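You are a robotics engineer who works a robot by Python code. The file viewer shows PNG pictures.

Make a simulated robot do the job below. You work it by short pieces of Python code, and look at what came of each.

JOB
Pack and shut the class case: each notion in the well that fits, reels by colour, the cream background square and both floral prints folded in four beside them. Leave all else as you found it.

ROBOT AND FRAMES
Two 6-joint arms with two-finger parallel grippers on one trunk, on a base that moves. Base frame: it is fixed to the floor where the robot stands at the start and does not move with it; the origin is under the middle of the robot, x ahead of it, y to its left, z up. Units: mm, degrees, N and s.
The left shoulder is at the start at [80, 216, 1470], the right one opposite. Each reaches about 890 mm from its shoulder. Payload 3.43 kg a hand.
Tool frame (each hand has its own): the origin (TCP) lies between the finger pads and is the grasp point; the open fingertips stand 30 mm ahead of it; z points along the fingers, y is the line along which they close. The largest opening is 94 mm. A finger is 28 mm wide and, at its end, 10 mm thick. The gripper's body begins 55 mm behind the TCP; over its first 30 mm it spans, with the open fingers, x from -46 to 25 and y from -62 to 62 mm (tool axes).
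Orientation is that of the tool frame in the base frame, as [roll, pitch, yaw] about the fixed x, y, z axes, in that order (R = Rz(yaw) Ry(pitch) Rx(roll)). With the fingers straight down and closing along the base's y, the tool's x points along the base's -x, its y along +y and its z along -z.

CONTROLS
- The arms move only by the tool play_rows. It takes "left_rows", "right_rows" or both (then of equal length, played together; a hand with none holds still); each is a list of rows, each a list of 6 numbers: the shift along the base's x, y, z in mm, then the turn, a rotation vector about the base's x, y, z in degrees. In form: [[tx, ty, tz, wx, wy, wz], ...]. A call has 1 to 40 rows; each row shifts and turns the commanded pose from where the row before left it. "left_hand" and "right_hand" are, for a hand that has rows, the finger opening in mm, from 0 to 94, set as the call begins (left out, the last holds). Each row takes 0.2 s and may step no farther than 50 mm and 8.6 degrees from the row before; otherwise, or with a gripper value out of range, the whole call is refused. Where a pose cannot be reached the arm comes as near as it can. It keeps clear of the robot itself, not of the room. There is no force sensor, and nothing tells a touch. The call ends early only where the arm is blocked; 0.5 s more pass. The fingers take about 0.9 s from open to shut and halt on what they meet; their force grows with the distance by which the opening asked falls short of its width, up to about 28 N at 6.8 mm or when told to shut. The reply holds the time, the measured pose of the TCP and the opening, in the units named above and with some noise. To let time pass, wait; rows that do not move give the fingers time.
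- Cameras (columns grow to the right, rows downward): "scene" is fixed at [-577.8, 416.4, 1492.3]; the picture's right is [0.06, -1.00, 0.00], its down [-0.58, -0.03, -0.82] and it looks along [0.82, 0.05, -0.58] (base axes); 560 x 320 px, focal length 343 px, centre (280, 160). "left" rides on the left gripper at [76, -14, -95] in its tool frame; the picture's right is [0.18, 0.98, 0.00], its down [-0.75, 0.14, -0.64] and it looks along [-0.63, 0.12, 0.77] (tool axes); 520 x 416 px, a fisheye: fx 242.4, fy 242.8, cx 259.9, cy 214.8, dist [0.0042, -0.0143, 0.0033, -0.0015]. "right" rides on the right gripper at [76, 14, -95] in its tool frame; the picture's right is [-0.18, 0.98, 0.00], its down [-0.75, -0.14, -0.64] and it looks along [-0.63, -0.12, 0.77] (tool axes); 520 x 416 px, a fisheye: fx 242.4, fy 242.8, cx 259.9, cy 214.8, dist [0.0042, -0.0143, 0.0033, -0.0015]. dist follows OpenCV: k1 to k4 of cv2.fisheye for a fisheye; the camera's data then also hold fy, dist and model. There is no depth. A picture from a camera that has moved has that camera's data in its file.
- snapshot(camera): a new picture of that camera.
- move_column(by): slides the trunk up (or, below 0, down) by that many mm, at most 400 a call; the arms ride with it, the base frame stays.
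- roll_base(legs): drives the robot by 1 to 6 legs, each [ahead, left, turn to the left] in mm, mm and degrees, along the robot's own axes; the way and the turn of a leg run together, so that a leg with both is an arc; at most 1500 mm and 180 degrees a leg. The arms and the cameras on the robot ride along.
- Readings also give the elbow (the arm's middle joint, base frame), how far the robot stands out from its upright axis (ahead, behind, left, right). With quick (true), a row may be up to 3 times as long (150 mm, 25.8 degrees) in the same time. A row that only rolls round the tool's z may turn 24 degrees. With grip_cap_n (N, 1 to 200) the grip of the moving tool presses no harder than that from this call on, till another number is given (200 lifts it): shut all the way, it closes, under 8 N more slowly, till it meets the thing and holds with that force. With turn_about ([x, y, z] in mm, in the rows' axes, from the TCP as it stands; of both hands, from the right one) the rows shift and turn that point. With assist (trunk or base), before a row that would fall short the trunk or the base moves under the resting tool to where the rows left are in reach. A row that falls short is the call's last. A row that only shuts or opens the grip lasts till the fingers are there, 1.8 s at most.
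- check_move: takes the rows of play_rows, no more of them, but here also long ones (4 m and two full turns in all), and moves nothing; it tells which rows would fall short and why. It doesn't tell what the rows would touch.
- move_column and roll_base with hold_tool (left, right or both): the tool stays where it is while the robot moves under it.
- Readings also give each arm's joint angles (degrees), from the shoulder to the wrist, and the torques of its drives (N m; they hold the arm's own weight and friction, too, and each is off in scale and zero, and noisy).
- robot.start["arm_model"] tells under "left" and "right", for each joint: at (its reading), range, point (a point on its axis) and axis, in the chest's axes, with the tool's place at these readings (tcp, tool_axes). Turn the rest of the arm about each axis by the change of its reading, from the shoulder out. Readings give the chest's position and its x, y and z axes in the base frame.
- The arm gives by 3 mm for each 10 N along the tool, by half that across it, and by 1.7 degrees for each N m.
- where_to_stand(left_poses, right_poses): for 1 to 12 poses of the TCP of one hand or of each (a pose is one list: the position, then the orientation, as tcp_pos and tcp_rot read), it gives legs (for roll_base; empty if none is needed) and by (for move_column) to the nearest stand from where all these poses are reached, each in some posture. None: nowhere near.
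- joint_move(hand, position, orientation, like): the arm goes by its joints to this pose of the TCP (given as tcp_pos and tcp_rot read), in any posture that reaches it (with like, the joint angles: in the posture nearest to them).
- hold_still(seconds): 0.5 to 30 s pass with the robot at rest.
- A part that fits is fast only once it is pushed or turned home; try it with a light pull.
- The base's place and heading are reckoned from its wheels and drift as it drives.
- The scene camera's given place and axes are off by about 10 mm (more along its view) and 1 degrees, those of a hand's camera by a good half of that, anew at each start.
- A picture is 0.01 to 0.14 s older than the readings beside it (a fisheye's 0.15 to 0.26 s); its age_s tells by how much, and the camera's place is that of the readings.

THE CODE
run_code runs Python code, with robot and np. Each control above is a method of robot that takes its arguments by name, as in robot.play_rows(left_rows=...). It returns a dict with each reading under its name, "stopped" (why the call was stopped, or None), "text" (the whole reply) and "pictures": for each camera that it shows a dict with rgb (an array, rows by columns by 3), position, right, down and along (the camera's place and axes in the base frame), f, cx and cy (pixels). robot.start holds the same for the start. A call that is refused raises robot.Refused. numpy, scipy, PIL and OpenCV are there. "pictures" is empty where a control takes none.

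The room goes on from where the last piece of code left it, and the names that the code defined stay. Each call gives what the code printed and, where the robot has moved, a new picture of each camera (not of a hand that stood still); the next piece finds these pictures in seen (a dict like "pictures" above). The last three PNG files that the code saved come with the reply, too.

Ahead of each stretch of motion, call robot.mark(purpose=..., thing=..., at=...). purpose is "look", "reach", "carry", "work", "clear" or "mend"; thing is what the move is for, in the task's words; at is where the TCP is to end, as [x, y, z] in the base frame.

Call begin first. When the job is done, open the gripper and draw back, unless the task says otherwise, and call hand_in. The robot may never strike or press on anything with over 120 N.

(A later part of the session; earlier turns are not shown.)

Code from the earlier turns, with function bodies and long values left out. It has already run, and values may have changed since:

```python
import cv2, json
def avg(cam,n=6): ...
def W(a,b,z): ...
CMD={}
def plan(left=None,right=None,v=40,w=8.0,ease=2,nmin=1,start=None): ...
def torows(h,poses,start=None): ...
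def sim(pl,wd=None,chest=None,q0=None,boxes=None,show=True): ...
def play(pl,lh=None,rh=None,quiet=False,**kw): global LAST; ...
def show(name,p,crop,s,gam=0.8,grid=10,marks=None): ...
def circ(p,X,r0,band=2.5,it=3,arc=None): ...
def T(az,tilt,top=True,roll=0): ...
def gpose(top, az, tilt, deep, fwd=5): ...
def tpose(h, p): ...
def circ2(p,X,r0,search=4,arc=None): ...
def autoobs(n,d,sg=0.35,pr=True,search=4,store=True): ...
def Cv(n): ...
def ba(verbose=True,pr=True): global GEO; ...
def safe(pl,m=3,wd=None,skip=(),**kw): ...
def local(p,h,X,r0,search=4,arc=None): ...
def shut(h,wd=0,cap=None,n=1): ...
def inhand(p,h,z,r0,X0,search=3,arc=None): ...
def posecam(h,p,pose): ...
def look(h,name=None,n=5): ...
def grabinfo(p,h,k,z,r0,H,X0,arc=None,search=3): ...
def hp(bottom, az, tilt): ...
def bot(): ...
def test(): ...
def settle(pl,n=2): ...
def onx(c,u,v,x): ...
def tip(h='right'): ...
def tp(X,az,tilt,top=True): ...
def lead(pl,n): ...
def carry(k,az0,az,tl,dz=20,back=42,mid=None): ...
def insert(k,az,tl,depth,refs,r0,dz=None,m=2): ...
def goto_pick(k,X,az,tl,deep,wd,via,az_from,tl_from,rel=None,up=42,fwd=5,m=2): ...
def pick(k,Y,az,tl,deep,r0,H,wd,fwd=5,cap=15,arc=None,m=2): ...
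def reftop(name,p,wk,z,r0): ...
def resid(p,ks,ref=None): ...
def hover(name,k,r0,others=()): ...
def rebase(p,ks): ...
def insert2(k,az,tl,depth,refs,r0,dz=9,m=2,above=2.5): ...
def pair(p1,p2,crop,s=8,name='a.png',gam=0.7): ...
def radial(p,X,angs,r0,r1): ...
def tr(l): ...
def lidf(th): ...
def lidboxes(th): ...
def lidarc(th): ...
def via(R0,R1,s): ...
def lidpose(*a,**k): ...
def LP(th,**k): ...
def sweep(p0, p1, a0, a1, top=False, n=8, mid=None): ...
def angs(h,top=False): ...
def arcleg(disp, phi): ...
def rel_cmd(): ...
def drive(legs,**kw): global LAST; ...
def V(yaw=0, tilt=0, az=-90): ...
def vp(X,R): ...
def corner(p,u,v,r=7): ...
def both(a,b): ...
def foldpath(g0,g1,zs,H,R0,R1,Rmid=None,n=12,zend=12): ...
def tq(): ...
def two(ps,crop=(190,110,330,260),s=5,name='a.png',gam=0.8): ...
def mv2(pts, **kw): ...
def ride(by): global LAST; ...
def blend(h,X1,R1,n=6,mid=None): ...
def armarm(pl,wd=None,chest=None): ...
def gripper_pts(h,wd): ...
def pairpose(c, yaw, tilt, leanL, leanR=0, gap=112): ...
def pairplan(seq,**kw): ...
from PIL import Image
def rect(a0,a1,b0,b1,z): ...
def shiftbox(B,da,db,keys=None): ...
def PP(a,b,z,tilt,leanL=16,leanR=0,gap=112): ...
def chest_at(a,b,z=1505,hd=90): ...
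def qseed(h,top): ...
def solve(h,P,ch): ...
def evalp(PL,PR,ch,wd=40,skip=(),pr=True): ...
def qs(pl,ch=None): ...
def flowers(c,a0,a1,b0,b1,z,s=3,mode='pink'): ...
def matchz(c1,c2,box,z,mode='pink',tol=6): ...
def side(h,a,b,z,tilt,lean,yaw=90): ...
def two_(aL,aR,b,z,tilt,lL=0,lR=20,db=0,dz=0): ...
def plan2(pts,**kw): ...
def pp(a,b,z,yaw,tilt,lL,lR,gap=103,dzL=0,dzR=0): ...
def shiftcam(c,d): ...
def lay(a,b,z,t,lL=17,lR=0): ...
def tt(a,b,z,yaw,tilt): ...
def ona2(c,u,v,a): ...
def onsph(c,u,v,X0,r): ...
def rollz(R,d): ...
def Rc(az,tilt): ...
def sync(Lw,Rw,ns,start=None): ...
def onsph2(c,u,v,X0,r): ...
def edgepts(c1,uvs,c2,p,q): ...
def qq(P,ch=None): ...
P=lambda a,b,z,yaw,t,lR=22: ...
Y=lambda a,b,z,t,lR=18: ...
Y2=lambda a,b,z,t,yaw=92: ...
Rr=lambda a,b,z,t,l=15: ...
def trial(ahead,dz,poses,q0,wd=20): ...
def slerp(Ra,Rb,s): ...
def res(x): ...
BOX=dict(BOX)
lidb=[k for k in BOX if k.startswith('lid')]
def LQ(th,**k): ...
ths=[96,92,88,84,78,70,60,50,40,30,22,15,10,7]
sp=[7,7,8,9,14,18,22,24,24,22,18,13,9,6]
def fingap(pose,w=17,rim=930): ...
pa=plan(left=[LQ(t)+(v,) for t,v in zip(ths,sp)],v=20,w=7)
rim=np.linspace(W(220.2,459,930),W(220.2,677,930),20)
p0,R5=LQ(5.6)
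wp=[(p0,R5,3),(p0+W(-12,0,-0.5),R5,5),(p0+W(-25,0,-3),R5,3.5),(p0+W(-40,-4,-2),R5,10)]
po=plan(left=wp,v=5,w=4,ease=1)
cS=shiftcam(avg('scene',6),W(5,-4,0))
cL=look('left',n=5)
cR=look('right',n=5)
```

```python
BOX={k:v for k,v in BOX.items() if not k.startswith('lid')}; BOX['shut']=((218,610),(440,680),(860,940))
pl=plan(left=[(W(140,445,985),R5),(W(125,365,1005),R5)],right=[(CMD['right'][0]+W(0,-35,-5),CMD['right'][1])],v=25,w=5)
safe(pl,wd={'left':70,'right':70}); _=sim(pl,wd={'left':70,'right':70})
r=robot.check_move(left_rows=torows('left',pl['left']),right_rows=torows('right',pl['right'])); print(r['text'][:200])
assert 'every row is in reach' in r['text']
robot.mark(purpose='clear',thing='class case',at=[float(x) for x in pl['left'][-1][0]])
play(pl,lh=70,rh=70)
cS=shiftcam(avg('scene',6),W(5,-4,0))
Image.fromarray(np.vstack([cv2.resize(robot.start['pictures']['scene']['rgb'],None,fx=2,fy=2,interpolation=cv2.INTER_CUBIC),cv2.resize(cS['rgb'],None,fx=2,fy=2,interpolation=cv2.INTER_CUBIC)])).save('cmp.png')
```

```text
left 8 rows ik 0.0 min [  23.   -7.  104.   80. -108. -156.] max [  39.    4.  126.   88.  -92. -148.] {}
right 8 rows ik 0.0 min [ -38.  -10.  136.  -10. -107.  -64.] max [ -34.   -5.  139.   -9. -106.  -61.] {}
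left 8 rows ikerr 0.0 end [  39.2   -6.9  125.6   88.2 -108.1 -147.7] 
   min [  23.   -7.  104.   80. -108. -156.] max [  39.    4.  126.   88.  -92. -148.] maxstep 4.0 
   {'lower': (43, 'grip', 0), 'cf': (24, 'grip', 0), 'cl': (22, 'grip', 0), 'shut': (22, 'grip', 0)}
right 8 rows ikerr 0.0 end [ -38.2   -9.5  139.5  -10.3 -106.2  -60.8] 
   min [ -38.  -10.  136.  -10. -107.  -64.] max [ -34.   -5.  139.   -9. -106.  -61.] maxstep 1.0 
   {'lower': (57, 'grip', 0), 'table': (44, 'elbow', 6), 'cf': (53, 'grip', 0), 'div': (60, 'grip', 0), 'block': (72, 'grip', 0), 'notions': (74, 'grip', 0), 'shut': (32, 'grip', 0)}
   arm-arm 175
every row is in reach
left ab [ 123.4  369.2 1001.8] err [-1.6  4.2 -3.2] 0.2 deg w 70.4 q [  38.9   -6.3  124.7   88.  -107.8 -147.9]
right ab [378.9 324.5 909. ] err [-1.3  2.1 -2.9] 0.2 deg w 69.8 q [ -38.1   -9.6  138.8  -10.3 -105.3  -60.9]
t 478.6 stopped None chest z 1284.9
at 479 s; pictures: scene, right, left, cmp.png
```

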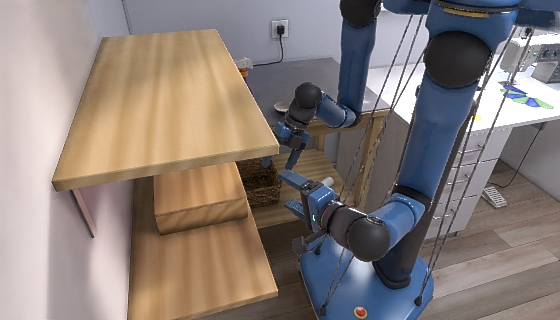

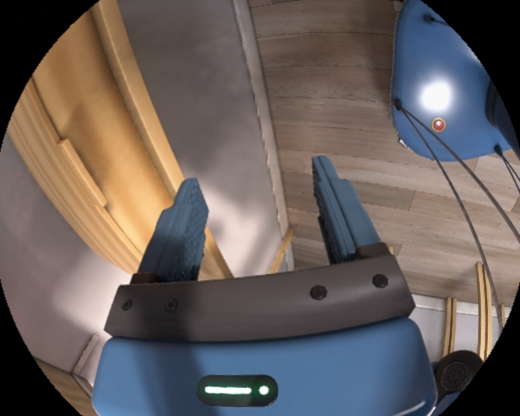

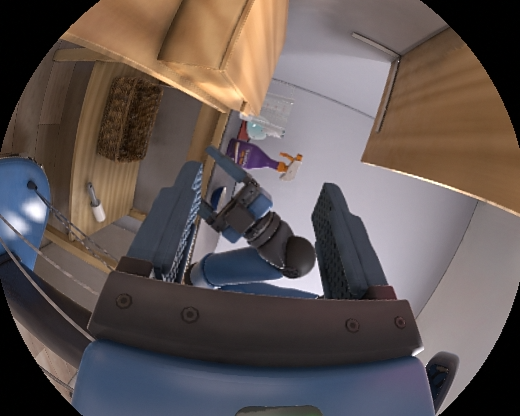

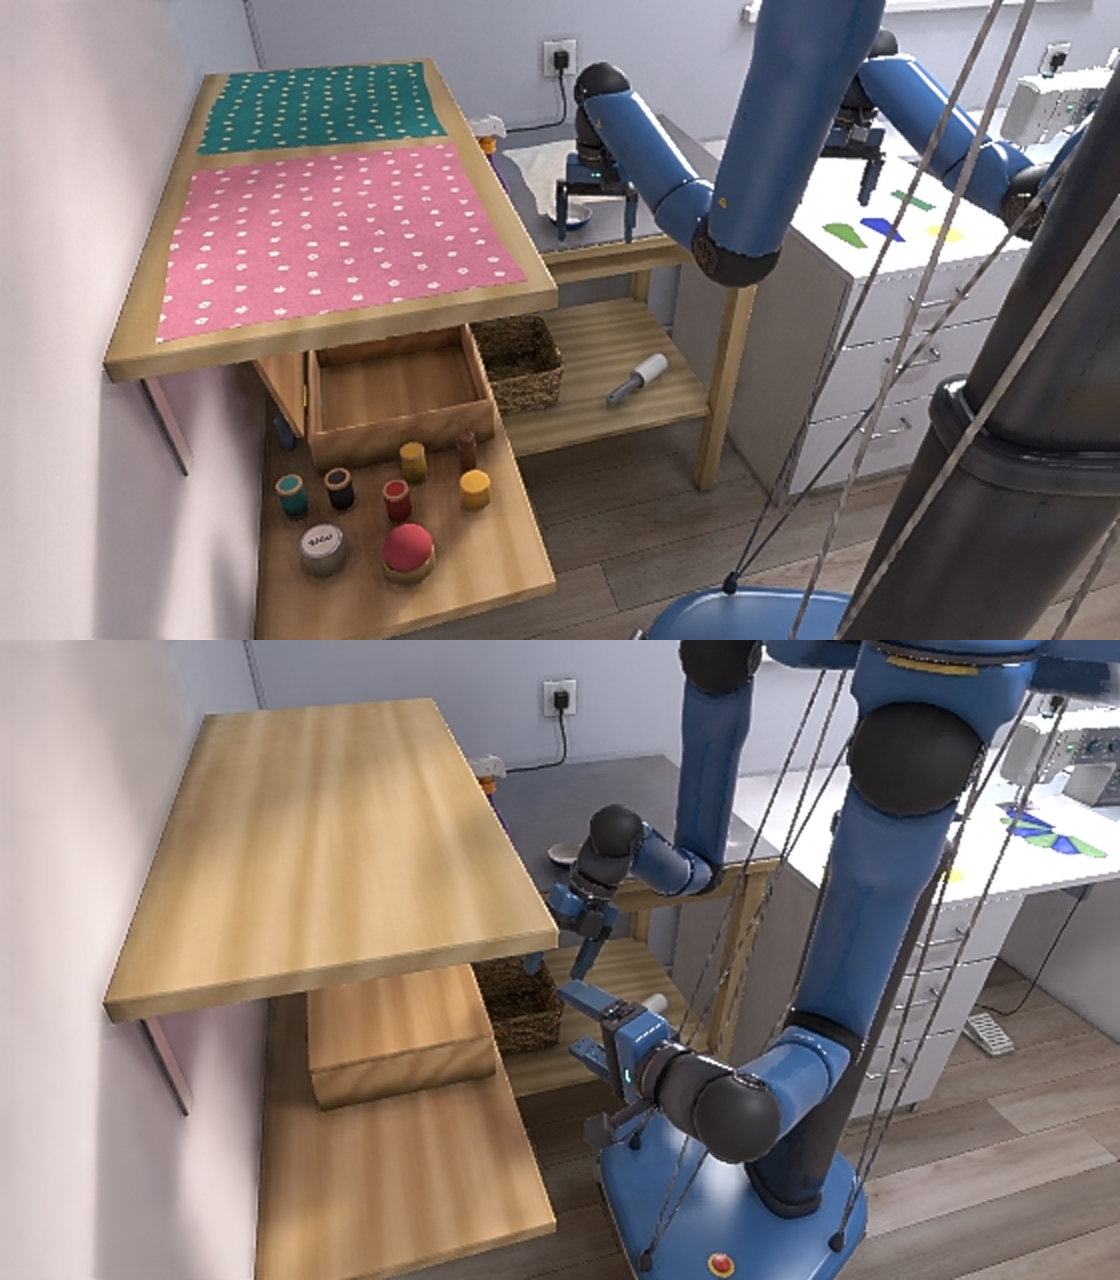

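Request:
hand_in()

```text
Handed in.
```

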